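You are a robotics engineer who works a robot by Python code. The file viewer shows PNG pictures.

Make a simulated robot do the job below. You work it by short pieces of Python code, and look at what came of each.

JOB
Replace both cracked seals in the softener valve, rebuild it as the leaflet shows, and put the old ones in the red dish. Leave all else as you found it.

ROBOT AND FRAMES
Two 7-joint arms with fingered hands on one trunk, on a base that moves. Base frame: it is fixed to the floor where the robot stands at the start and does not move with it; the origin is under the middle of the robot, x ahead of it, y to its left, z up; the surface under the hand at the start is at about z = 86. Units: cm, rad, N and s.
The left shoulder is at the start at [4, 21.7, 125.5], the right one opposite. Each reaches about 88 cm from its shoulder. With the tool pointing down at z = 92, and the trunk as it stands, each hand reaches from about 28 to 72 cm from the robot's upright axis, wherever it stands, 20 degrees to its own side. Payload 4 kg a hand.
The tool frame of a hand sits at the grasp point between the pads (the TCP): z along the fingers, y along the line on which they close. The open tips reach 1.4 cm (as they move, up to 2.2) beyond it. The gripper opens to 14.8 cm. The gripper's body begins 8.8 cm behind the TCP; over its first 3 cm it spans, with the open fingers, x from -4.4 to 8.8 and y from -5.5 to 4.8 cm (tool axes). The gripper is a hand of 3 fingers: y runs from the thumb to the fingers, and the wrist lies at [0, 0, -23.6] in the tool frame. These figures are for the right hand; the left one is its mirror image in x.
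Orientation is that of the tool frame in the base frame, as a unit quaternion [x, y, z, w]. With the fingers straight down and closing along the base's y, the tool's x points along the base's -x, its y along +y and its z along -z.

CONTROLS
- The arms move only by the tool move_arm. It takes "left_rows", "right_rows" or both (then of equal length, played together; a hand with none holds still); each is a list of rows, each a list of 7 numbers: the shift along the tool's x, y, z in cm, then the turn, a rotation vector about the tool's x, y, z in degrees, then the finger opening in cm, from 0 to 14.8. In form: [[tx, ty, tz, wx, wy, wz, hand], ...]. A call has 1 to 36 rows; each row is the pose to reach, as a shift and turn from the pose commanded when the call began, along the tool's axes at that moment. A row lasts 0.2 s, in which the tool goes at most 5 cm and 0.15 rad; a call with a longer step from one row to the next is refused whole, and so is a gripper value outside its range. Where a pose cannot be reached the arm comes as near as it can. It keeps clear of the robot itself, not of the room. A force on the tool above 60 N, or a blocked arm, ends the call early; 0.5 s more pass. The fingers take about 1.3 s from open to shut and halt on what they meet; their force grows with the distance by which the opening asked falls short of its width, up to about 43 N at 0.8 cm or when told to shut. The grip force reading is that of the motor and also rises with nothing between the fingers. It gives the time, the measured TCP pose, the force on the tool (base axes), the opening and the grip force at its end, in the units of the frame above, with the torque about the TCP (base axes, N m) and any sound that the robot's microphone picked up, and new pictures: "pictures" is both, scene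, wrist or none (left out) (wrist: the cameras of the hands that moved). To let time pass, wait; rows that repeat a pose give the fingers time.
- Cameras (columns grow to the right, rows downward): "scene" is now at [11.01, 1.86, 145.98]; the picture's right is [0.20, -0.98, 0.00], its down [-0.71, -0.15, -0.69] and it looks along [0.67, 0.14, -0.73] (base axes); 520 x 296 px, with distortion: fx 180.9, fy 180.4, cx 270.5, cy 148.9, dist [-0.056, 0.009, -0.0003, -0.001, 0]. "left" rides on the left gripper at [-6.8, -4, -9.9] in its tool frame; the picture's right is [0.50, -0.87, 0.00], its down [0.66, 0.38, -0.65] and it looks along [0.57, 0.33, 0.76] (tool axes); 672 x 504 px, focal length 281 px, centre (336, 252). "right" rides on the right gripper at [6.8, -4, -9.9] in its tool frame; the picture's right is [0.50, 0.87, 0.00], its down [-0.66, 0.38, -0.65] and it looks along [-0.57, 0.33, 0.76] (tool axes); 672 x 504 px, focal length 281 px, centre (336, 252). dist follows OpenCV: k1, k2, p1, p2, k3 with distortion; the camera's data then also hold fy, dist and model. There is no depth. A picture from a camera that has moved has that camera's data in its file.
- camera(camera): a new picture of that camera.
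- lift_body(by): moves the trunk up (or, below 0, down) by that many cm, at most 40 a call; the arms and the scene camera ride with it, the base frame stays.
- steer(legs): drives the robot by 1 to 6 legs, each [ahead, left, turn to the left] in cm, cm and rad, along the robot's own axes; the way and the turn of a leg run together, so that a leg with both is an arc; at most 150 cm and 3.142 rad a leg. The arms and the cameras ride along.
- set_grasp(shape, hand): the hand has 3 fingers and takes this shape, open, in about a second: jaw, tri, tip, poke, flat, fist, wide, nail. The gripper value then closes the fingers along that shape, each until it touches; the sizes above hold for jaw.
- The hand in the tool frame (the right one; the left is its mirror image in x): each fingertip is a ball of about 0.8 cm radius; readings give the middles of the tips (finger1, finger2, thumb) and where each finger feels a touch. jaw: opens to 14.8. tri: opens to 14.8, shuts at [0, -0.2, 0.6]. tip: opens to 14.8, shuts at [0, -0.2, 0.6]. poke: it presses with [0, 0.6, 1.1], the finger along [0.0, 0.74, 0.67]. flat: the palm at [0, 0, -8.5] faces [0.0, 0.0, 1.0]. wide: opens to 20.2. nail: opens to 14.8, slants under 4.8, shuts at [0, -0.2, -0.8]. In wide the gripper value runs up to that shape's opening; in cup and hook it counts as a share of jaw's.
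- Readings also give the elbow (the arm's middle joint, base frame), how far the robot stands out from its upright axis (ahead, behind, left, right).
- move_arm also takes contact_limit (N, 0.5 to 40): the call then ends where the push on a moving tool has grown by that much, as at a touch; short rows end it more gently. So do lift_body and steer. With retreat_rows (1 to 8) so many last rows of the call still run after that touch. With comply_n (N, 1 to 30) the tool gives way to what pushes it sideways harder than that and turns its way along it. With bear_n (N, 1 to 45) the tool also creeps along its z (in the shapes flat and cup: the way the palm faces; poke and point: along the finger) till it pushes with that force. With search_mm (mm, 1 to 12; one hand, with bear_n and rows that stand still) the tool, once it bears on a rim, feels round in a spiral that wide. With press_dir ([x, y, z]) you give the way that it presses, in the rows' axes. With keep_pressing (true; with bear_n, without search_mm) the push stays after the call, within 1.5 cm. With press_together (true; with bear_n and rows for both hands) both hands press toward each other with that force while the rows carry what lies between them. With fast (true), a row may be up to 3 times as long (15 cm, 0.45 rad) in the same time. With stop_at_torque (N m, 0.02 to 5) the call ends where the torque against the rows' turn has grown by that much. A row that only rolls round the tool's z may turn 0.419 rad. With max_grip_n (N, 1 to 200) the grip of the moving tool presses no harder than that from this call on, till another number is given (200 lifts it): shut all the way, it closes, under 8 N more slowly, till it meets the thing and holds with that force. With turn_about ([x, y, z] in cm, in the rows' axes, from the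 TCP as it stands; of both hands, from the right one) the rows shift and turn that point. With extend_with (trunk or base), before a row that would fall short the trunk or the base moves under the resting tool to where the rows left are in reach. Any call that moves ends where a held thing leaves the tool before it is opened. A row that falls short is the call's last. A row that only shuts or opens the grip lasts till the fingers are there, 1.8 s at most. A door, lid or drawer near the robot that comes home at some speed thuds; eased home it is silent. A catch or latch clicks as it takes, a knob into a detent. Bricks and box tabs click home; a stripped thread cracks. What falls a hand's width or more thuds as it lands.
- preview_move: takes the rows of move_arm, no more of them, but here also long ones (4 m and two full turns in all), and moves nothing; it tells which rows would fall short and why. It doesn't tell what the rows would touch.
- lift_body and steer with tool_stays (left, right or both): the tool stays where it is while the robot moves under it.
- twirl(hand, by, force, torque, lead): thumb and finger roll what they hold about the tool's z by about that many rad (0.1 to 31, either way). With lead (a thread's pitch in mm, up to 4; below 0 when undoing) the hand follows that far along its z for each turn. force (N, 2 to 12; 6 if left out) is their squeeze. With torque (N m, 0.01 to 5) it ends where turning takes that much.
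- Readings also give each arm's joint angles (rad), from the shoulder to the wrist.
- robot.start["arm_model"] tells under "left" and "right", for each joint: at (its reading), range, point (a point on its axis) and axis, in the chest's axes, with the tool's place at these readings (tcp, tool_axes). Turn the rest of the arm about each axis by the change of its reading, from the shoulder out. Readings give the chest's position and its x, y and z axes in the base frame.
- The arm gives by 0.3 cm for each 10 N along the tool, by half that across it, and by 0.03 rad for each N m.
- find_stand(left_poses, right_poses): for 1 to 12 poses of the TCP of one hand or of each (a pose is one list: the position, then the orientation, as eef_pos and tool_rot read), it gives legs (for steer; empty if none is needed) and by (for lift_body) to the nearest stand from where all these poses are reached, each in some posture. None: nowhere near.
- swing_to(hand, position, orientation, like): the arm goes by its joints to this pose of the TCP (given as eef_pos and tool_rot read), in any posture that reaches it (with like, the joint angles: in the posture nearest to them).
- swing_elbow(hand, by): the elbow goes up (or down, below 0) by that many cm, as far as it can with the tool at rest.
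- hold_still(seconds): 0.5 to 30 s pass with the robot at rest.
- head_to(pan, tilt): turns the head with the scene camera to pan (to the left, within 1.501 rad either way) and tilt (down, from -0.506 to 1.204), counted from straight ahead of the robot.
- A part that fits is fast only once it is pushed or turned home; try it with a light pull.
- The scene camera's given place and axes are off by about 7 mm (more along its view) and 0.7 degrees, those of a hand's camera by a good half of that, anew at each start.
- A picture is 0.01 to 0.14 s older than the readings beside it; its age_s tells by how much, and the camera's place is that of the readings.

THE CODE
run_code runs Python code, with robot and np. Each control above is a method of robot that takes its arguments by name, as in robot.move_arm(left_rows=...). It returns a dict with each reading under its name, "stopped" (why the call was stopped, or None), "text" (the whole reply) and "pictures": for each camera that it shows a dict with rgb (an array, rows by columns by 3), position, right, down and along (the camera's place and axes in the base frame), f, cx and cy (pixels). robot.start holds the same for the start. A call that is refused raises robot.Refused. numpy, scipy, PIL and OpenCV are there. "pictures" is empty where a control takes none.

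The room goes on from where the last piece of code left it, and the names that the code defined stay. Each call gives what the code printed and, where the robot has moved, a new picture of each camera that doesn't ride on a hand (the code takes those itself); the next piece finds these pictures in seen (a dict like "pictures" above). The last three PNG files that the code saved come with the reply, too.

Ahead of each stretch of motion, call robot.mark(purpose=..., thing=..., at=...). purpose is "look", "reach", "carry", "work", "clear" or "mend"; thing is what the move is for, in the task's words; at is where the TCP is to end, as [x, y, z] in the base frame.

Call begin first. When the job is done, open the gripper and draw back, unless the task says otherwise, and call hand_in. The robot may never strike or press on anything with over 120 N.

Request:
begin()

```text
The code runs in /workdir/runs/start0.
time_s: 0.0
left_eef_pos: [35.97, 27.62, 117.61]
left_tool_rot: [0.0, 1.0, 0.0, -0.001]
left_ft_force: [-0.1, 0.3, -0.2]
left_moment: [-0.05, 0.03, -0.05]
left_grip_width: 14.78
left_grip_force: 0.0
left_shape: jaw
left_fingertips: [[-7.06, 4.16, 0.65], [7.09, 4.04, 0.58], [0.07, -8.2, 0.61]]
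left_joint angles: [1.955, 1.035, -1.461, 2.189, -1.97, 2.271, -1.178]
left_elbow: [23.83, 51.46, 133.83]
right_eef_pos: [43.97, -10.77, 122.9]
right_tool_rot: [0.0, 1.0, 0.0, -0.001]
right_ft_force: [-0.4, -0.6, -0.1]
right_moment: [-0.01, 0.01, -0.01]
right_grip_width: 14.77
right_grip_force: 0.0
right_shape: jaw
right_fingertips: [[7.09, 4.04, 0.56], [-7.09, 4.16, 0.56], [-0.04, -8.26, 0.56]]
right_joint angles: [2.0, 0.494, -1.477, 1.765, -1.929, 2.224, 2.112]
right_elbow: [34.39, -36.54, 139.65]
trunk travel left (down, up): [-42.5, 8.1]
robot x, y, heading: [-0.06, 0.07, 0.0]
stands out: [52.2, 27.6, 58.2, 42.6]
chest position: [0.5, -0.01, 125.34]
chest axes: [[1.0, 0.0, -0.0041], [0.0, 1.0, -0.0008], [0.0041, 0.0008, 1.0]]
head pan, tilt: [0.204, 0.81]
at 0 s; pictures: scene
```

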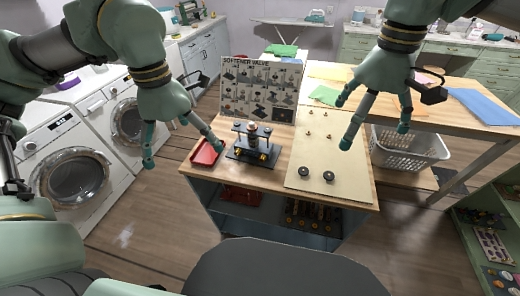

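```python
from PIL import Image
import cv2, json
print(robot.start.keys())
def save(p,name,scale=1):
    im=Image.fromarray(p['rgb'])
    if scale!=1: im=im.resize((int(im.width*scale),int(im.height*scale)),Image.LANCZOS)
    im.save(name)
P={}
for c in ['scene','left','right']:
    r=robot.camera(camera=c)
    p=r['pictures'][c]; P[c]=p
    print(c,{k:v for k,v in p.items() if k!='rgb'})
save(P['scene'],'s0.png',3);save(P['left'],'l0.png',1.5);save(P['right'],'r0.png',1.5)
print(robot.start['arm_model'])
```

```text
dict_keys(['stopped', 'text', 'time_s', 'left_eef_pos', 'left_tool_rot', 'left_ft_force', 'left_moment', 'left_grip_width', 'left_grip_force', 'left_shape', 'left_fingertips', 'left_joint angles', 'left_elbow', 'right_eef_pos', 'right_tool_rot', 'right_ft_force', 'right_moment', 'right_grip_width', 'right_grip_force', 'right_shape', 'right_fingertips', 'right_joint angles', 'right_elbow', 'trunk travel left (down, up)', 'robot x, y, heading', 'stands out', 'chest position', 'chest axes', 'head pan, tilt', 'pictures', 'arm_model'])
scene {'position': array([ 11.01,   1.86, 145.98]), 'right': array([ 0.2022, -0.9793,  0.    ]), 'down': array([-0.7117, -0.1469, -0.687 ]), 'along': array([ 0.6728,  0.1389, -0.7267]), 'f': 180.9, 'cx': 270.5, 'cy': 148.9, 'fy': 180.4, 'dist': array([-0.056 ,  0.009 , -0.0003, -0.001 ,  0.    ]), 'model': 'radial', 'age_s': 0.032}
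left {'position': array([ 42.96,  23.49, 127.39]), 'right': array([-0.4993, -0.8664,  0.0011]), 'down': array([-0.6543,  0.3779,  0.655 ]), 'along': array([-0.5679,  0.3263, -0.7556]), 'f': 280.7, 'cx': 336.0, 'cy': 252.0, 'age_s': 0.045}
right {'position': array([ 37.2 , -14.63, 132.91]), 'right': array([-4.999e-01,  8.661e-01,  3.000e-04]), 'down': array([0.6552, 0.3779, 0.6541]), 'along': array([ 0.5664,  0.3272, -0.7564]), 'f': 280.7, 'cx': 336.0, 'cy': 252.0, 'age_s': 0.017}
{'left': {'at': [1.95512, 1.03481, -1.46067, 2.18777, -1.97083, 2.2705, -1.17757], 'range': [[-1.15192, 2.96706], [-0.40143, 2.56563], [-2.56563, 2.56563], [0.03491, 2.51327], [-2.86234, 2.86234], [-2.86234, 2.86234], [-3.00197, 3.00197]], 'point': [[3.48, 14.54, 0.11], [3.48, 21.55, 0.12], [8.66, 30.97, 2.24], [23.0, 51.42, 8.48], [28.46, 44.54, 11.78], [34.84, 27.32, 16.2], [34.88, 27.32, 10.7]], 'axis': [[0.0, -1.0, -0.0008], [-0.3788, -0.0008, 0.9255], [-0.4727, -0.8596, -0.1942], [0.4639, -0.0553, -0.8842], [-0.3376, 0.9117, -0.2342], [0.328, 0.7994, 0.5034], [-0.0072, -0.001, 1.0]], 'slides': [False, False, False, False, False, False, False], 'tcp': [35.01, 27.34, -7.36], 'tool_axes': [[-1.0, -0.0002, -0.0072], [-0.0002, 1.0, 0.001], [0.0072, 0.001, -1.0]]}, 'right': {'at': [2.00015, 0.49445, -1.47637, 1.76366, -1.92807, 2.22407, 2.11272], 'range': [[-1.15192, 2.96706], [-0.40143, 2.56563], [-2.56563, 2.56563], [0.03491, 2.51327], [-2.86234, 2.86234], [-2.86234, 2.86234], [-3.00197, 3.00197]], 'point': [[3.48, -14.75, 0.08], [3.48, -21.76, 0.08], [12.24, -26.96, 4.12], [33.83, -36.47, 14.42], [38.45, -28.91, 17.53], [42.77, -10.95, 21.47], [42.8, -10.94, 15.97]], 'axis': [[0.0, -1.0, -0.0008], [0.4199, 0.0008, -0.9076], [0.7989, -0.4748, 0.3692], [-0.4586, -0.0837, 0.8847], [0.2288, 0.9509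, 0.2086], [-0.4433, 0.7427, -0.5019], [0.0065, 0.0016, -1.0]], 'slides': [False, False, False, False, False, False, False], 'tcp': [42.92, -10.91, -2.1], 'tool_axes': [[-1.0, 0.0001, -0.0065], [0.0001, 1.0, 0.0016], [0.0065, 0.0016, -1.0]]}}
at 0 s; pictures: s0.png, l0.png, r0.png
```

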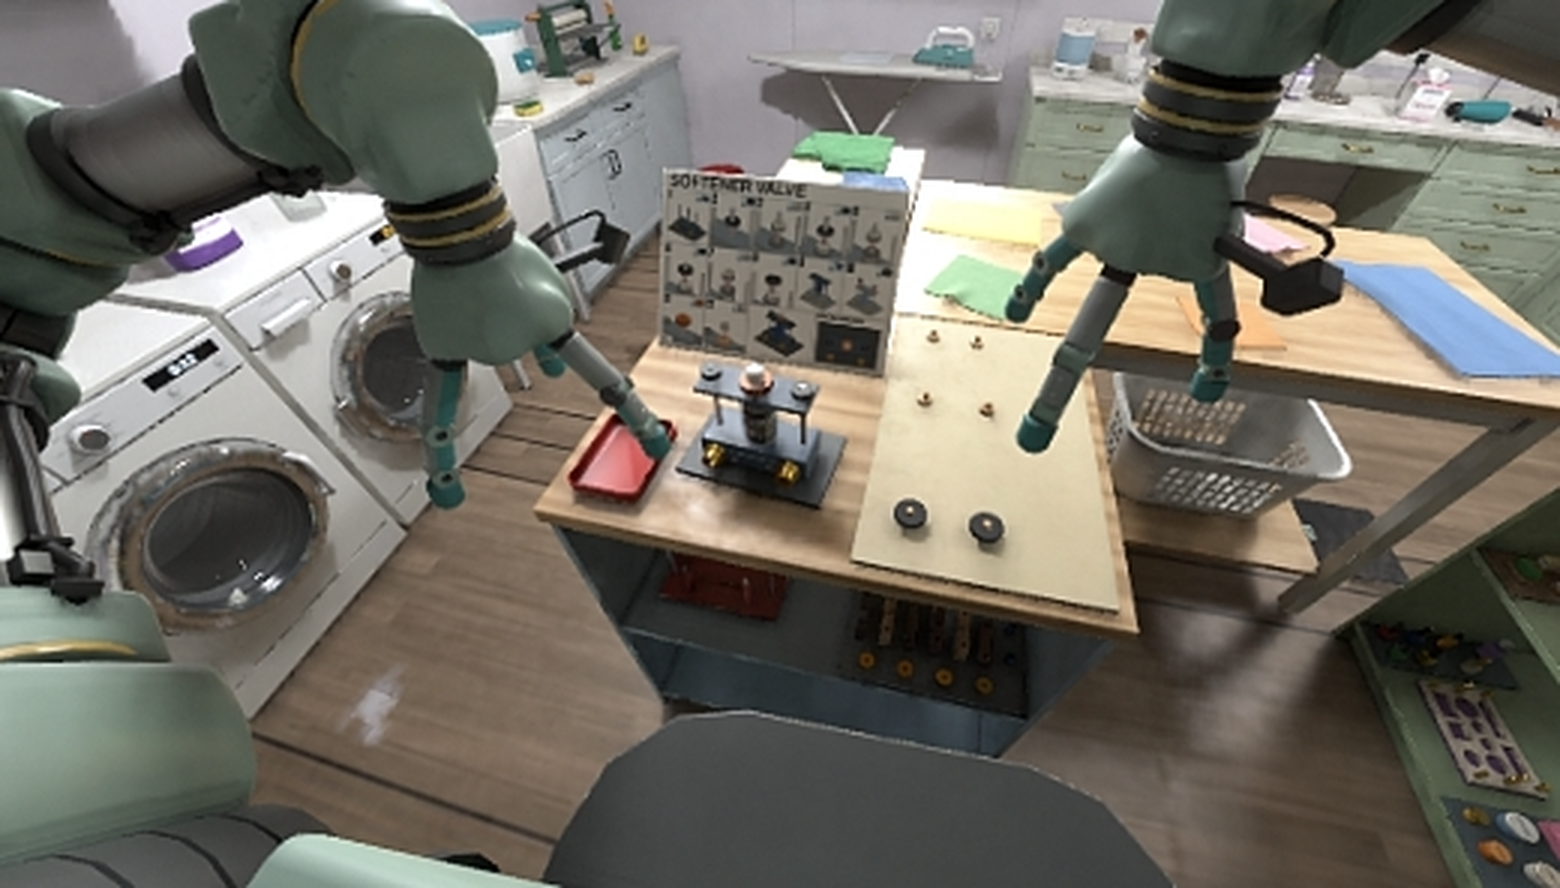

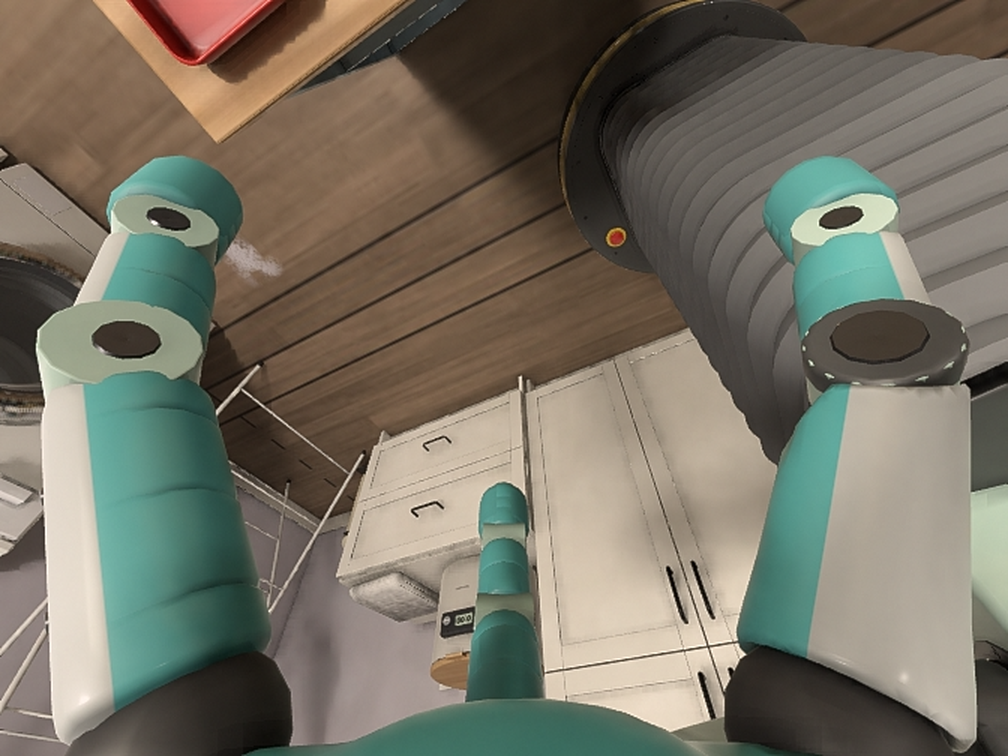

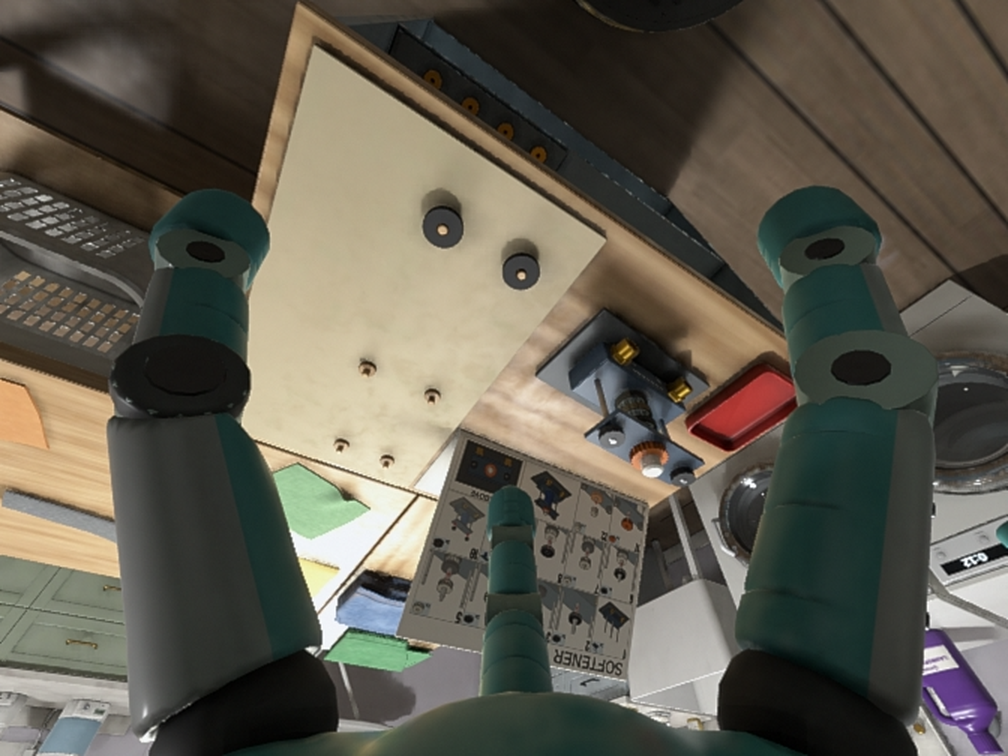

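```python
from scipy.spatial.transform import Rotation as Rot
def crop(p,box,name,scale=4,rot=0):
    im=Image.fromarray(p['rgb']).crop(box)
    im=im.resize((int(im.width*scale),int(im.height*scale)),Image.BICUBIC)
    if rot: im=im.rotate(rot,expand=True,resample=Image.BICUBIC)
    im.save(name)
def ray(p,u,v):
    fy=p.get('fy',p['f'])
    if 'dist' in p and p['dist'] is not None:
        K=np.array([[p['f'],0,p['cx']],[0,fy,p['cy']],[0,0,1]])
        x,y=cv2.undistortPoints(np.array([[[u,v]]],float),K,np.array(p['dist'],float))[0,0]
    else: x,y=(u-p['cx'])/p['f'],(v-p['cy'])/fy
    d=np.array(p['along'])+x*np.array(p['right'])+y*np.array(p['down'])
    return np.array(p['position'],float),d/np.linalg.norm(d)
def onz(p,u,v,z):
    o,d=ray(p,u,v); return o+d*(z-o[2])/d[2]
def proj(p,X):
    X=np.atleast_2d(np.array(X,float))-p['position']
    c=np.stack([X@p['right'],X@p['down'],X@p['along']],1)
    x,y=c[:,0]/c[:,2],c[:,1]/c[:,2]
    if 'dist' in p and p['dist'] is not None:
        k1,k2,p1,p2,k3=p['dist']; r2=x*x+y*y; s=1+k1*r2+k2*r2**2+k3*r2**3
        x,y=x*s+2*p1*x*y+p2*(r2+2*x*x),y*s+p1*(r2+2*y*y)+2*p2*x*y
    return np.stack([p['cx']+p['f']*x,p['cy']+p.get('fy',p['f'])*y],1).squeeze()
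def tri(*obs):
    A=np.zeros((3,3));b=np.zeros(3);R=[]
    for p,u,v in obs:
        o,d=ray(p,u,v);M=np.eye(3)-np.outer(d,d);A+=M;b+=M@o;R.append((o,M))
    X=np.linalg.solve(A,b)
    return X.round(2),[round(float(np.linalg.norm(M@(X-o))),2) for o,M in R]
S,Rr=P['scene'],P['right']
def T(a,b): return tri((S,a[0]/3-.33,a[1]/3-.33),(Rr,b[0]/1.5-.17,b[1]/1.5-.17))
print('seal L',T((910,512),(521,274)))
print('seal R',T((986,524),(442,229)))
print('pegs',T((925,398),(433,397)),T((987,408),(367,369)),T((933,336),(387,462)),T((977,342),(341,446)))
print('top',T((755,371),(651,470)))
print('nutR',T((802,387),(611,437)),'nutL',T((711,370),(683,476)))
print('leaflet',T((664,169),(626,679)),T((910,191),(398,636)),T((882,376),(459,431)))
print('mat corners',T((852,560),(607,237)),T((1118,610),(315,45)))
crop(S,(180,40,320,180),'a.png',7)
crop(Rr,(250,190,550,470),'b.png',4,180)
```

```text
seal L (array([55.51, -1.9 , 88.67]), [0.25, 0.25])
seal R (array([ 55.38, -11.8 ,  88.68]), [0.12, 0.12])
pegs (array([78.75, -2.58, 88.44]), [0.03, 0.03]) (array([ 78.87, -12.5 ,  87.98]), [0.0, 0.0]) (array([97.31, -3.05, 87.8 ]), [0.05, 0.05]) (array([ 96.92, -11.04,  87.93]), [0.04, 0.04])
top (array([ 63.28,  20.19, 102.6 ]), [0.27, 0.27])
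nutR (array([ 62.41,  13.82, 101.36]), [0.02, 0.02]) nutL (array([ 63.75,  26.44, 101.14]), [0.05, 0.05])
leaflet (array([101.61,  46.63, 112.2 ]), [0.2, 0.2]) (array([ 98.55,   4.43, 112.98]), [0.04, 0.04]) (array([86.11,  4.97, 85.87]), [0.05, 0.05])
mat corners (array([47.56,  4.46, 87.31]), [0.18, 0.18]) (array([ 47.  , -27.75,  86.9 ]), [0.09, 0.09])
at 0 s; pictures: a.png, b.png
```

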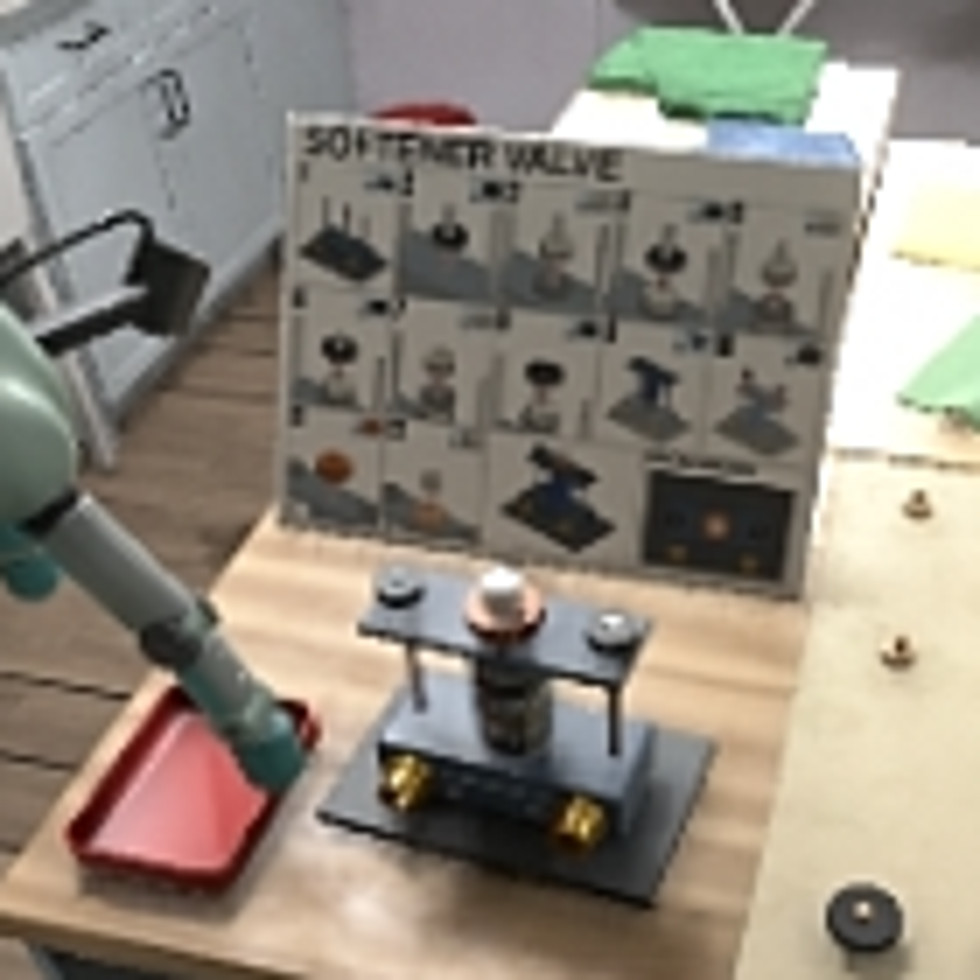

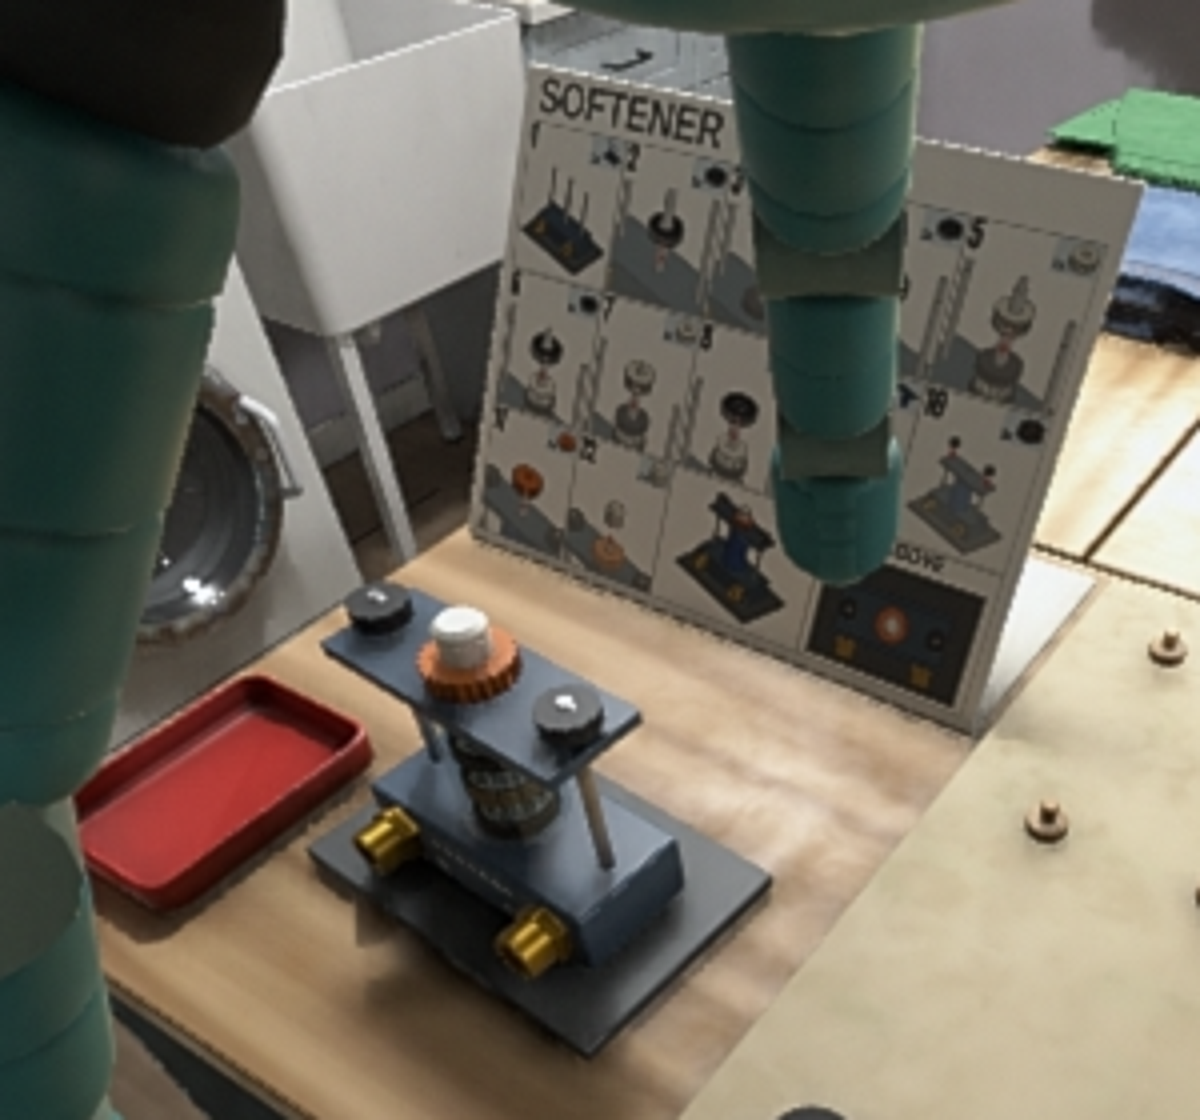

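```python
for n,uv in dict(tl=(534,514),tr=(1137,634),d1=(570,488),d2=(640,502),d3=(678,424),d4=(612,408),b1=(677,469),b2=(820,504),b3=(846,435)).items():
    print(n,onz(S,uv[0]/3-.33,uv[1]/3-.33,86 if n[0]=='t' else 87.5).round(1))
R0=Rot.from_quat([0,1,0,0])
def ori(th): return Rot.from_euler('z',th,degrees=True)*R0
def pose(p,th): return list(map(float,p))+list(map(float,ori(th).as_quat()))
for th in (30,90,-30):
    ps=[pose(p,th) for p in [(63,20,92),(63,20,110),(55.5,-2,88.5),(55.5,-12,88.5),(79,-2.5,88.5),(79,-12.5,88.5),(58,37,90),(79,-2.5,98)]]
    r=robot.find_stand(right_poses=ps); print(th,r['text'])
```

```text
tl [46.4 48.4 86. ]
tr [ 44.7 -30.   86. ]
d1 [50.7 44.7 87.5]
d2 [50.4 34.  87.5]
d3 [65.9 34.5 87.5]
d4 [67.3 46.3 87.5]
b1 [57.1 31.2 87.5]
b2 [55.1  9.9 87.5]
b3 [68.8  8.6 87.5]
30 legs: [[15.0, 15.0, 0.0], [0.0, 0.0, 0.524]]
by: 0.0
90 legs: [[15.0, 15.0, 0.0], [0.0, 0.0, 0.524]]
by: 0.0
-30 legs: [[15.0, 15.0, 0.0], [0.0, 0.0, 0.524]]
by: 0.0
at 0 s; pictures: scene
```

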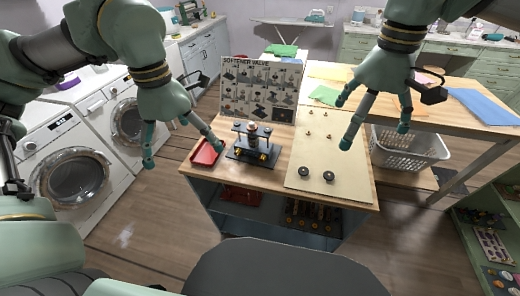

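```python
def fb(x,y): return (550-x/4-.5,470-y/4-.5)
def fa(x,y): return (180+x/7-.5,40+y/7-.5)
print('stud foot R',tri((S,*fa(614,752)),(Rr,*fb(607,866))))
print('stud foot L',tri((S,*fa(420,711)),(Rr,*fb(436,762))))
print('cap top',tri((S,*fa(503,578)),(Rr,*fb(459,622))))
print('plate FR',tri((S,*fa(635,676)),(Rr,*fb(553,783))))
print('plate BR',tri((S,*fa(651,622)),(Rr,*fb(640,712))))
print('plate FL',tri((S,*fa(358,626)),(Rr,*fb(323,645))))
print('base FR',tri((S,*fa(652,900)),(Rr,*fb(590,1050))))
print('base FL',tri((S,*fa(318,812)),(Rr,*fb(308,850))))
print('base BR',tri((S,*fa(716,742)),(Rr,*fb(772,878))))
AM=robot.start['arm_model']
def fk(hand,q,full=False):
    m=AM[hand]; Rt=np.eye(3); t=np.zeros(3); pts=[]
    for i in range(7):
        a=np.array(m['axis'][i]);a/=np.linalg.norm(a);p=np.array(m['point'][i])
        pts.append(Rt@p+t)
        Ri=Rot.from_rotvec(a*(q[i]-m['at'][i])).as_matrix()
        t=Rt@(p-Ri@p)+t; Rt=Rt@Ri
    out=(Rt@np.array(m['tcp'])+t, Rt@np.array(m['tool_axes']).T)
    return out+(pts,) if full else out
from scipy.optimize import least_squares
def ik(hand,p,R,stand,q0,dz=0):
    c=np.array([stand[0],stand[1],125.34+dz]);Rc=Rot.from_euler('z',stand[2],degrees=True).as_matrix()
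    pl=Rc.T@(np.array(p)-c)-[.5,0,0];Rl=Rc.T@R.as_matrix()
    rg=np.array(AM[hand]['range'])
    def f(q):
        a,b=fk(hand,q); return np.r_[a-pl,30*Rot.from_matrix(b@Rl.T).as_rotvec(),.3*(q-q0)]
    s=least_squares(f,q0,bounds=(rg[:,0],rg[:,1])); return s.x.round(2),round(np.linalg.norm(s.fun[:6]),2),(Rc@fk(hand,s.x,True)[2][3]+c).round(0)
q0=np.array(AM['right']['at'])
for stand in [(10,20,15),(10,20,25)]:
  for th in (-36,24):
    print(stand,th)
    for p in [(63,20,92),(63,20,112),(55.5,-2,88.5),(55.5,-12,88.5),(79,-2.5,88.5),(79,-12.5,88.5),(58,39,90)]:
        print('  ',p,ik('right',p,ori(th),stand,q0))
print(onz(S,215/3,315/3,88),onz(S,405/3,528/3,0))
```

```text
stud foot R (array([62.4 , 13.89, 91.44]), [0.04, 0.04])
stud foot L (array([63.8 , 26.59, 91.13]), [0.1, 0.1])
cap top (array([ 63.13,  20.07, 103.14]), [0.1, 0.1])
plate FR (array([ 58.94,  11.87, 101.1 ]), [0.04, 0.04])
plate BR (array([ 64.87,  12.21, 100.02]), [0.18, 0.18])
plate FL (array([61.59, 28.43, 99.64]), [0.14, 0.14])
base FR (array([55.3 , 10.19, 87.16]), [0.19, 0.19])
base FL (array([57.74, 31.75, 87.09]), [0.08, 0.08])
base BR (array([68.57,  8.53, 87.31]), [0.09, 0.09])
(10, 20, 15) -36
   (63, 20, 92) (array([ 1.31,  0.52, -1.49,  1.63, -2.39,  1.87,  2.97]), np.float64(0.01), array([ 54.,  -7., 117.]))
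   (63, 20, 112) (array([ 1.71,  0.52, -1.47,  1.63, -2.18,  2.16,  2.84]), np.float64(0.0), array([ 55.,  -6., 131.]))
   (55.5, -2, 88.5) (array([ 1.23,  1.14, -1.62,  2.08, -2.34,  1.6 ,  2.97]), np.float64(0.01), array([ 44., -27., 119.]))
   (55.5, -12, 88.5) (array([ 1.35,  1.36, -1.79,  2.01, -2.21,  1.43,  2.74]), np.float64(0.01), array([ 38., -31., 123.]))
   (79, -2.5, 88.5) (array([ 1.33,  0.67, -1.56,  0.86, -2.1 ,  1.61,  2.18]), np.float64(0.01), array([ 53., -12., 118.]))
   (79, -12.5, 88.5) (array([ 1.32,  0.77, -1.57,  0.73, -2.04,  1.59,  1.95]), np.float64(0.01), array([ 52., -16., 119.]))
   (58, 39, 90) (array([ 1.21,  0.  , -1.39,  1.24, -2.62,  1.98,  3.  ]), np.float64(0.01), array([ 52.,  12., 113.]))
(10, 20, 15) 24
   (63, 20, 92) (array([ 1.42,  0.52, -1.66,  1.63, -2.23,  1.7 ,  2.03]), np.float64(0.0), array([ 55.,  -7., 120.]))
   (63, 20, 112) (array([ 1.8 ,  0.52, -1.6 ,  1.63, -2.03,  2.01,  1.86]), np.float64(0.0), array([ 54.,  -7., 133.]))
   (55.5, -2, 88.5) (array([ 1.37,  1.13, -1.79,  2.08, -2.29,  1.51,  1.98]), np.float64(0.01), array([ 44., -26., 121.]))
   (55.5, -12, 88.5) (array([ 1.43,  1.36, -1.88,  2.01, -2.2 ,  1.41,  1.71]), np.float64(0.01), array([ 38., -31., 123.]))
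   (79, -2.5, 88.5) (array([ 1.37,  0.67, -1.66,  0.86, -2.02,  1.56,  1.15]), np.float64(0.02), array([ 53., -12., 119.]))
   (79, -12.5, 88.5) (array([ 1.35,  0.77, -1.64,  0.74, -1.97,  1.56,  0.92]), np.float64(0.02), array([ 52., -16., 119.]))
   (58, 39, 90) (array([ 1.38,  0.01, -1.67,  1.24, -2.24,  1.7 ,  2.15]), np.float64(0.0), array([ 53.,  12., 118.]))
(10, 20, 25) -36
   (63, 20, 92) (array([ 1.18,  0.75, -1.32,  1.8 , -2.5 ,  1.97,  3.  ]), np.float64(0.01), array([ 56.,  -7., 115.]))
   (63, 20, 112) (array([ 1.71,  0.76, -1.45,  1.8 , -2.19,  2.19,  2.92]), np.float64(0.01), array([ 58.,  -7., 130.]))
   (55.5, -2, 88.5) (array([ 0.87,  1.38, -1.28,  2.19, -2.38,  1.58,  3.  ]), np.float64(0.04), array([ 45., -27., 120.]))
   (55.5, -12, 88.5) (array([ 1.54,  1.63, -2.04,  2.1 , -2.22,  1.36,  2.78]), np.float64(0.01), array([ 38., -31., 124.]))
   (79, -2.5, 88.5) (array([ 1.3 ,  0.98, -1.57,  1.12, -2.07,  1.56,  2.32]), np.float64(0.0), array([ 54., -15., 119.]))
   (79, -12.5, 88.5) (array([ 1.29,  1.09, -1.6 ,  0.99, -1.97,  1.52,  2.09]), np.float64(0.01), array([ 52., -19., 120.]))
   (58, 39, 90) (array([ 1.11,  0.21, -1.22,  1.45, -2.8 ,  2.16,  3.  ]), np.float64(0.01), array([ 54.,  11., 110.]))
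(10, 20, 25) 24
   (63, 20, 92) (array([ 1.41,  0.76, -1.66,  1.8 , -2.24,  1.69,  2.14]), np.float64(0.0), array([ 58.,  -7., 121.]))
   (63, 20, 112) (array([ 1.82,  0.76, -1.61,  1.8 , -2.05,  2.05,  1.95]), np.float64(0.0), array([ 57.,  -7., 132.]))
   (55.5, -2, 88.5) (array([ 1.4 ,  1.38, -1.89,  2.19, -2.3 ,  1.43,  2.06]), np.float64(0.01), array([ 46., -26., 123.]))
   (55.5, -12, 88.5) (array([ 1.51,  1.63, -2.01,  2.1 , -2.22,  1.36,  1.73]), np.float64(0.01), array([ 38., -31., 124.]))
   (79, -2.5, 88.5) (array([ 1.36,  0.98, -1.67,  1.12, -1.99,  1.51,  1.29]), np.float64(0.01), array([ 55., -15., 120.]))
   (79, -12.5, 88.5) (array([ 1.33,  1.09, -1.67,  0.99, -1.92,  1.48,  1.05]), np.float64(0.01), array([ 53., -18., 121.]))
   (58, 39, 90) (array([ 1.37,  0.25, -1.64,  1.45, -2.28,  1.72,  2.28]), np.float64(0.0), array([ 57.,  11., 118.]))
[ 76.51749468 141.11457857  88.        ] [ 82.23015489 154.5565398    0.        ]
at 0 s; pictures: none, as the robot has not moved
```

```python
robot.mark(purpose='reach',thing='softener valve',at=[55.3,21,122.9])
r=robot.steer(legs=[[12.4,18.5,0.262]])
print(r['text'])
LOG=[]
def cam(c='right'):
    r=robot.camera(camera=c);p=r['pictures'][c]
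    p['tcp']=np.array(cur[c+'_eef_pos']) if c!='scene' else None
    p['rot']=np.array(cur[c+'_tool_rot']) if c!='scene' else None
    p['tips']=np.array(cur[c+'_fingertips']) if c!='scene' else None
    LOG.append(p);return p
cur=r
R1=cam();L1=cam('left');S1=cam('scene')
save(R1,'r.png',1.5);save(L1,'l.png',1.5);save(S1,'s.png',3)
```

```text
time_s: 2.2
left_eef_pos: [37.3, 56.2, 117.52]
left_tool_rot: [-0.134, 0.991, -0.002, -0.002]
left_ft_force: [0.6, -1.1, 0.4]
left_moment: [-0.01, 0.0, 0.01]
left_grip_width: 14.78
left_grip_force: 0.0
left_shape: jaw
left_fingertips: [[-7.06, 4.16, 0.65], [7.09, 4.04, 0.58], [0.07, -8.2, 0.61]]
left_joint angles: [1.955, 1.037, -1.463, 2.185, -1.97, 2.271, -1.18]
left_elbow: [18.76, 75.88, 133.58]
right_eef_pos: [55.1, 21.62, 122.92]
right_tool_rot: [-0.134, 0.991, -0.002, -0.002]
right_ft_force: [-0.2, -0.7, 0.8]
right_moment: [-0.05, -0.01, -0.05]
right_grip_width: 14.77
right_grip_force: 0.1
right_shape: jaw
right_fingertips: [[7.09, 4.04, 0.56], [-7.09, 4.16, 0.56], [-0.04, -8.26, 0.56]]
right_joint angles: [2.0, 0.492, -1.478, 1.761, -1.929, 2.225, 2.11]
right_elbow: [52.97, -6.0, 139.63]
trunk travel left (down, up): [-42.5, 8.1]
robot x, y, heading: [9.72, 20.1, 0.267]
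stands out: [52.4, 27.6, 58.5, 42.2]
chest position: [10.24, 20.36, 125.4]
chest axes: [[0.9643, 0.2649, -0.0051], [-0.2649, 0.9643, -0.0028], [0.0041, 0.004, 1.0]]
head pan, tilt: [0.204, 0.81]
at 2 s; pictures: scene, r.png, l.png, s.png
```

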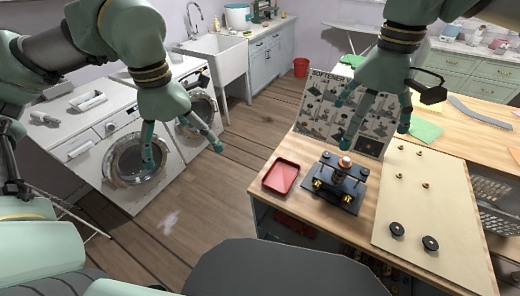

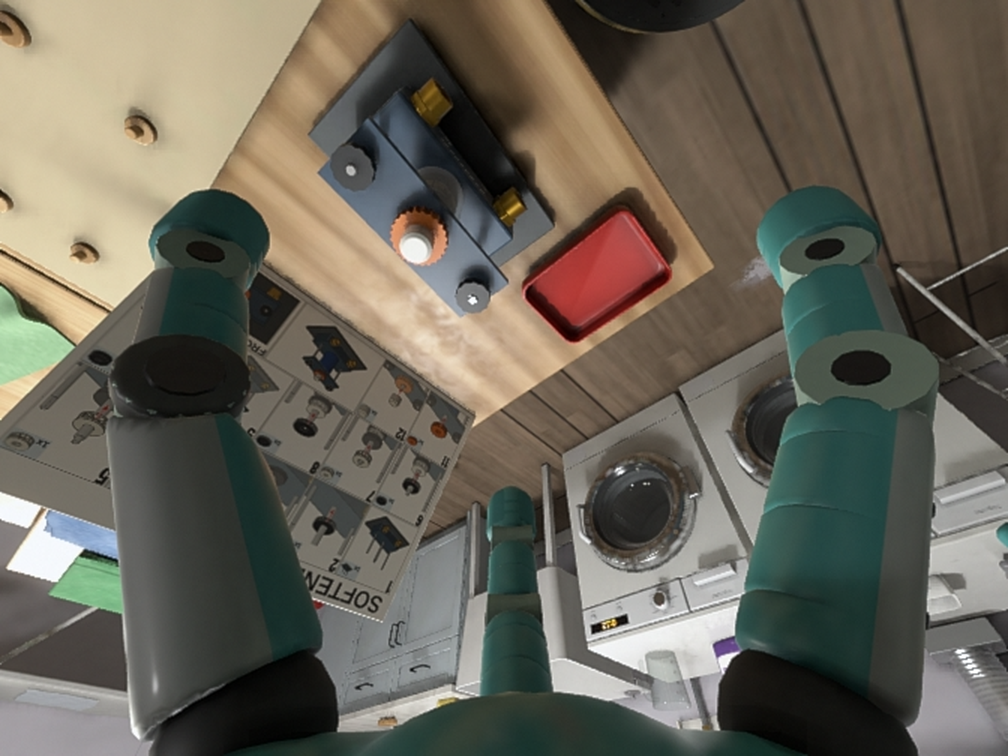

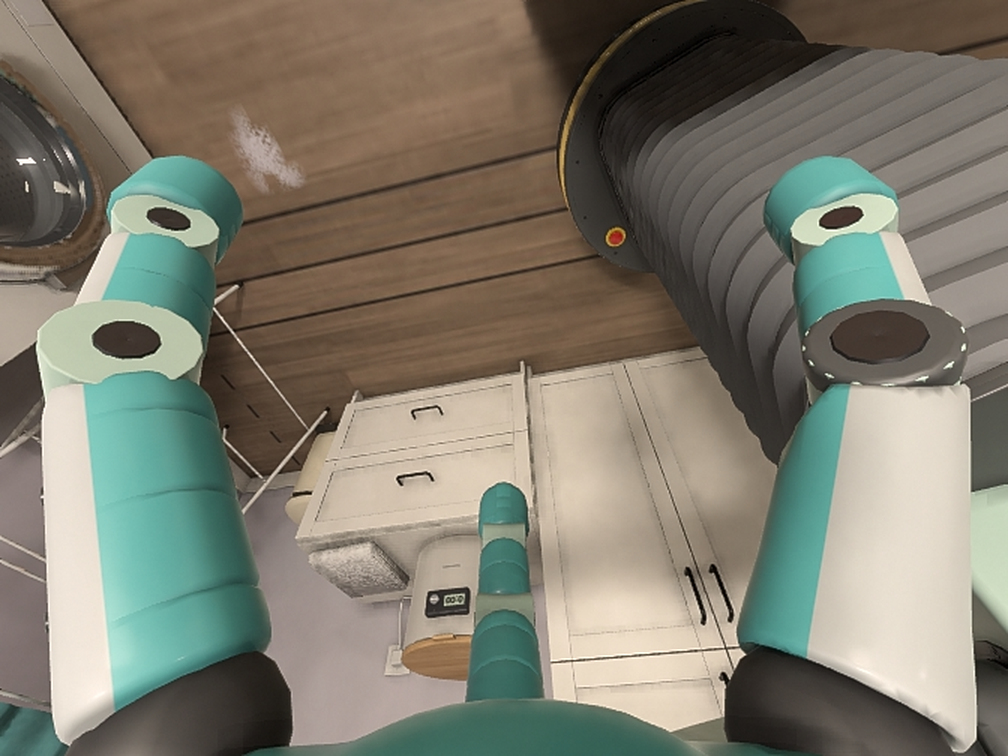

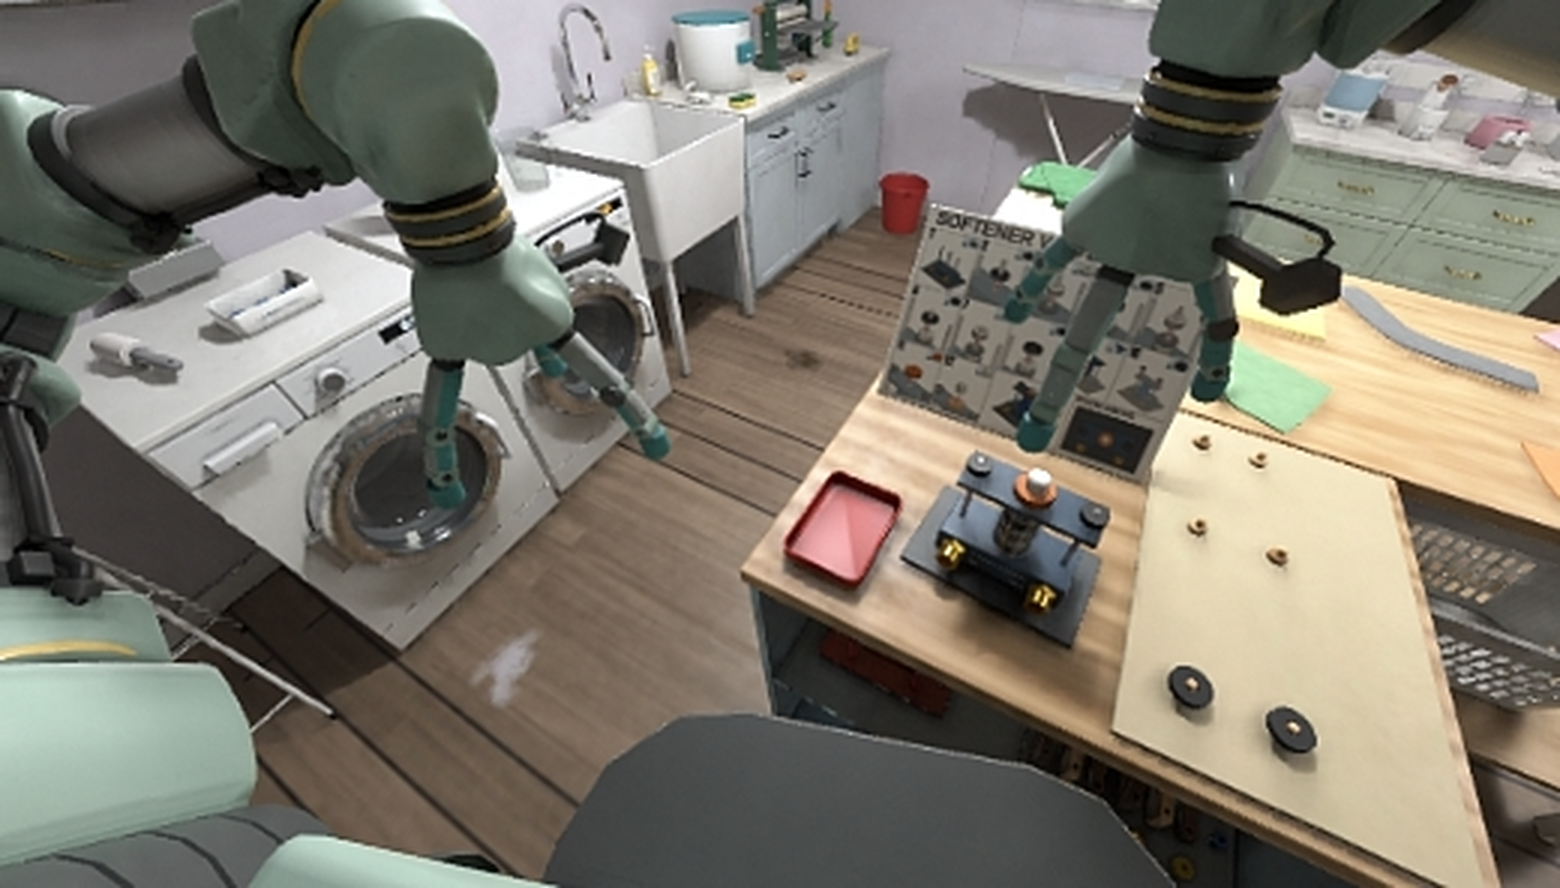

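```python
TL,e=tri((Rr,626/1.5,679/1.5),(R1,383/1.5,621/1.5),(S,664/3-.33,169/3-.33),(S1,932/3-.33,204/3-.33));print(TL,e)
BL,e=tri((Rr,*fb(470,535)),(R1,475/1.5,411/1.5),(S1,877/3-.33,393/3-.33));print(BL,e)
BR,e=tri((Rr,*fb(972,735)),(S,882/3-.33,376/3-.33),(S1,1146/3-.33,484/3-.33));print(BR,e)
TR=BR+TL-BL
def rect(p,name=None,W=1500,box=(0,0,1,1)):
    w=np.linalg.norm(BR-BL);h=np.linalg.norm(TL-BL)
    H=int(W*h*(box[3]-box[1])/(w*(box[2]-box[0])))
    a,b=np.meshgrid(np.linspace(box[0],box[2],W),np.linspace(box[1],box[3],H))
    X=TL+a[...,None]*(BR-BL)+b[...,None]*(BL-TL)
    uv=proj(p,X.reshape(-1,3)).reshape(H,W,2).astype(np.float32)
    im=cv2.remap(p['rgb'],uv[...,0],uv[...,1],cv2.INTER_CUBIC)
    im=np.clip(im.astype(float)*1.6,0,255).astype(np.uint8)
    if name: Image.fromarray(im).save(name)
    return im
rect(R1,'a.png')
crop(R1,(190,0,390,230),'b.png',5,180)
print('cap',tri((Rr,*fb(459,622)),(R1,414/1.5,247/1.5)))
print('nutR',tri((Rr,611/1.5,437/1.5),(R1,351/1.5,170/1.5)),'nutL',tri((Rr,683/1.5,476/1.5),(R1,473/1.5,299/1.5)))
```

```text
[101.07  46.25 112.48] [0.29, 0.12, 0.14, 0.23]
[86.   46.3  86.35] [0.16, 0.37, 0.25]
[84.33  4.54 87.32] [0.23, 0.34, 0.26]
cap (array([ 63.49,  20.51, 102.85]), [0.0, 0.0])
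nutR (array([ 62.93,  14.3 , 100.88]), [0.11, 0.11]) nutL (array([ 64.53,  27.39, 100.51]), [0.15, 0.15])
at 2 s; pictures: a.png, b.png
```

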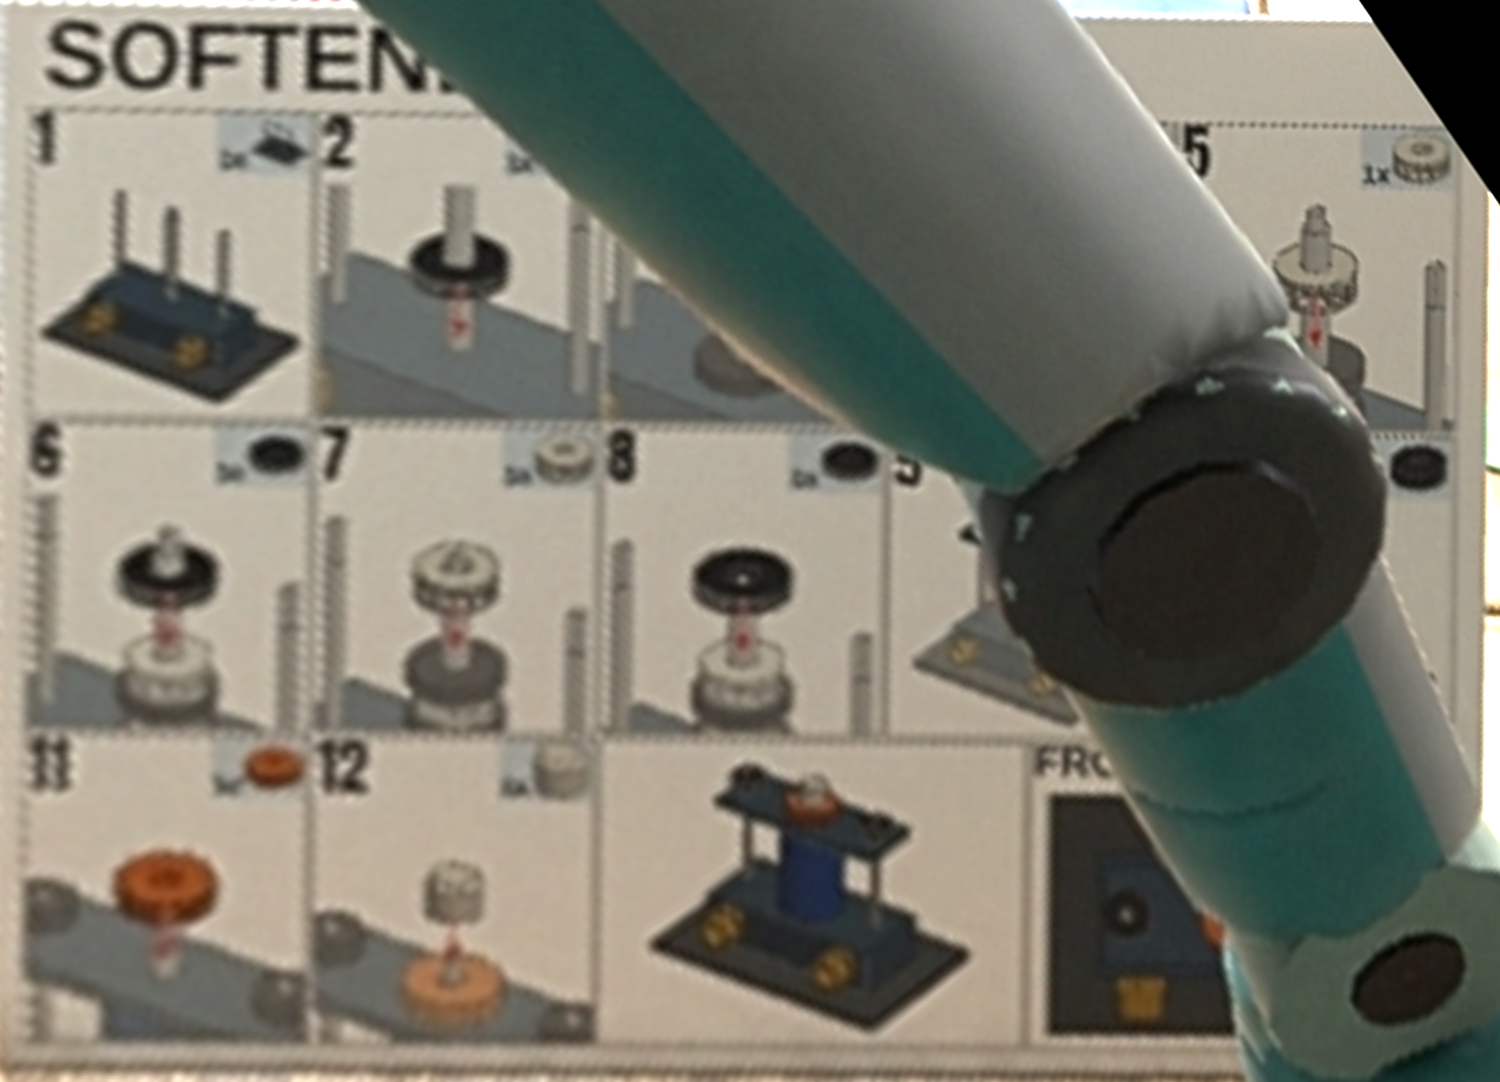

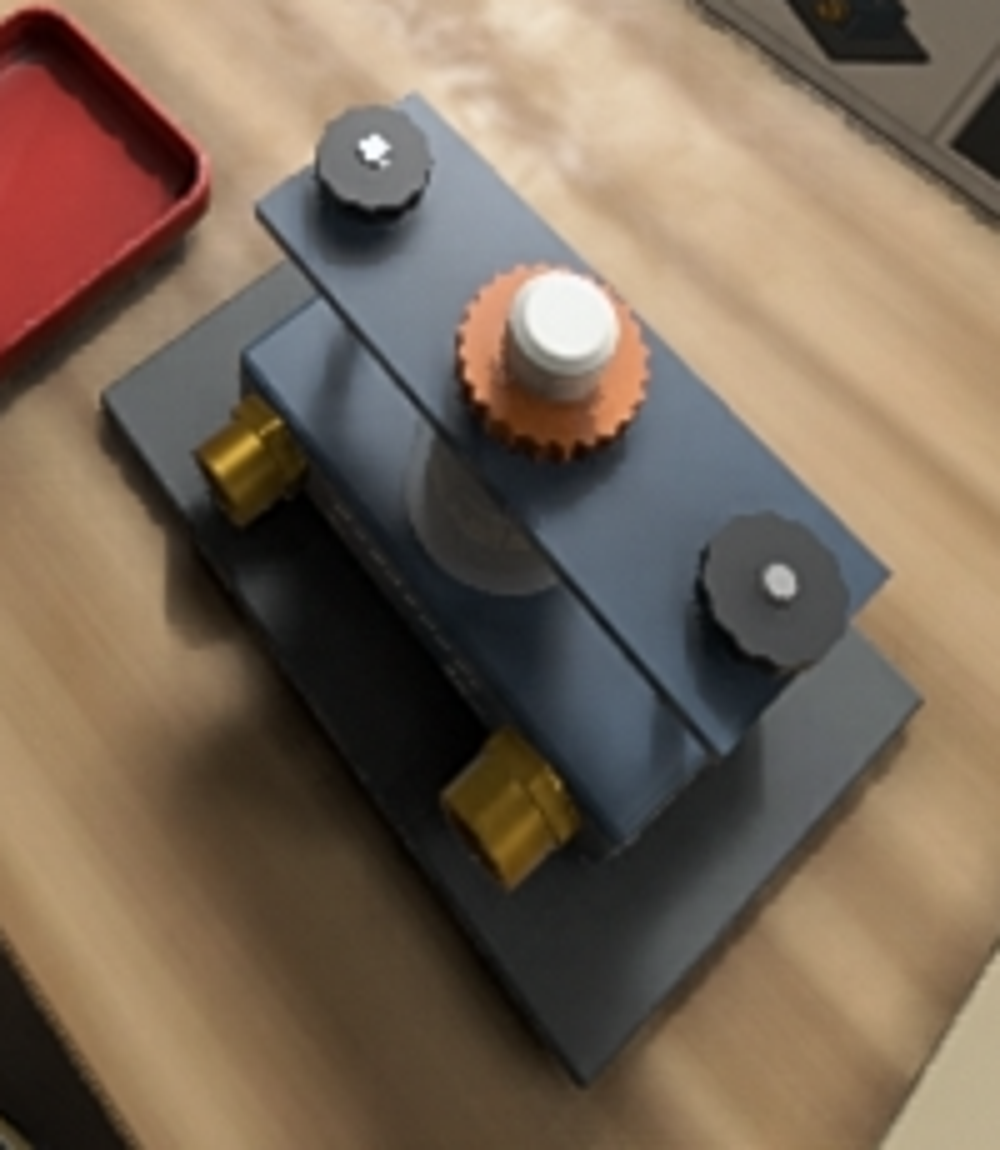

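```python
from scipy.spatial.transform import Slerp
from scipy.interpolate import CubicSpline, PchipInterpolator
def st(h='right'): return np.array(cur[h+'_eef_pos'],float),Rot.from_quat(cur[h+'_tool_rot'])
GRIP={'right':14.8,'left':14.8}
def brief(r,h='right'):
    p,R=np.array(r[h+'_eef_pos']),Rot.from_quat(r[h+'_tool_rot'])
    e=(R*R0.inv()).as_euler('zyx',degrees=True).round(1)
    print('t',r['time_s'],'pos',p,'ang',e,'F',r[h+'_ft_force'],'M',r[h+'_moment'],'w',r[h+'_grip_width'],'gf',r[h+'_grip_force'],'stop',r['stopped'])
    print('   tips',r[h+'_fingertips'],'j',r[h+'_joint angles'])
    known=set(robot.start.keys())
    for k in r:
        if k not in known: print('   ',k,':',r[k])
def mkrows(poses,h='right'):
    p0,Rc=st(h)
    return [list(map(float,np.r_[Rc.inv().apply(np.array(p)-p0),(Rc.inv()*R).as_rotvec(degrees=True),g])) for p,R,g in poses]
def plan(wps,h='right',v=3.6,w=0.13,blend=3.0,nmin=2):
    # wps: list of (pos, Rot or theta, grip); rounded corners, eased ends
    p0,Rc=st(h); Ps=[p0];Rs=[Rc];Gs=[GRIP[h]]
    for p,R,g in wps:
        Ps.append(np.array(p,float));Rs.append(Rs[-1] if R is None else (R if isinstance(R,Rot) else ori(R)));Gs.append(Gs[-1] if g is None else g)
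    Ps=np.array(Ps)
    d=[max(np.linalg.norm(Ps[i+1]-Ps[i])/v,(Rs[i].inv()*Rs[i+1]).magnitude()/w,1e-3) for i in range(len(wps))]
    s=np.r_[0,np.cumsum(d)];L=s[-1]
    sl=Slerp(s,Rot.concatenate(Rs))
    def lin(t): return np.array([np.interp(t,s,Ps[:,k]) for k in range(3)])
    def pos(t):
        for i in range(1,len(s)-1):
            b=min(blend/v,d[i-1]/2,d[i]/2)
            if b>1e-6 and abs(t-s[i])<b:
                u=(t-s[i]+b)/(2*b);return (1-u)**2*lin(s[i]-b)+2*u*(1-u)*Ps[i]+u*u*lin(s[i]+b)
        return lin(t)
    n=max(nmin,int(np.ceil(L+1.5)))
    vel=np.ones(n);vel[0]=.55;vel[-1]=.35
    if n>3: vel[-2]=.75
    ts=np.minimum(np.cumsum(vel)/vel.sum()*L,L)
    return [(pos(t),sl(t),float(np.interp(t,s,Gs))) for t in ts]
def run(poses,h='right',quiet=False,**kw):
    global cur
    r=robot.move_arm(**{h+'_rows':mkrows(poses,h)},**kw);cur=r;GRIP[h]=poses[-1][2]
    if not quiet: brief(r,h)
    return r
def go(wps,h='right',v=3.6,w=0.13,blend=3.0,hold=0,**kw):
    ps=plan(wps,h,v,w,blend);ps+= [ps[-1]]*hold
    return run(ps,h,**kw)
robot.mark(purpose='reach',thing='white cap of the valve',at=[62,20.6,111])
cur=robot.set_grasp(shape='tip',hand='right');brief(cur)
print(robot.preview_move(right_rows=mkrows(plan([((62,20.6,111),-12,14.8)])))['text'])
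go([((62,20.6,111),-12,14.8)])
R2=cam();save(R2,'r.png',1.5);rect(R2,'a.png')
```

```text
t 3.1 pos [ 54.9   21.23 122.8 ] ang [15.3  0.2 -0.1] F [0.0, -0.8, 0.4] M [0.0, 0.01, -0.01] w 14.77 gf 0.2 stop None
   tips [[7.09, 4.04, 0.56], [-7.09, 4.16, 0.56], [-0.04, -8.26, 0.56]] j [1.998, 0.492, -1.477, 1.763, -1.929, 2.224, 2.114]
every row is in reach
right fingertips at the last pose, as now bent (base frame): [[55.9, 26.1, 110.6], [69.8, 23.1, 110.6], [60.3, 12.6, 110.6]]
t 5.7 pos [ 62.15  20.58 110.98] ang [-11.7  -0.3  -0. ] F [-0.8, 0.2, 0.2] M [-0.02, 0.0, 0.01] w 14.77 gf 0.1 stop None
   tips [[7.09, 4.04, 0.56], [-7.09, 4.16, 0.56], [-0.04, -8.26, 0.56]] j [1.742, 0.529, -1.524, 1.689, -2.119, 2.075, 2.513]
    right joints allow a turn about the tool's z of : [0.873, -5.585]
at 6 s; pictures: scene, r.png, a.png
```

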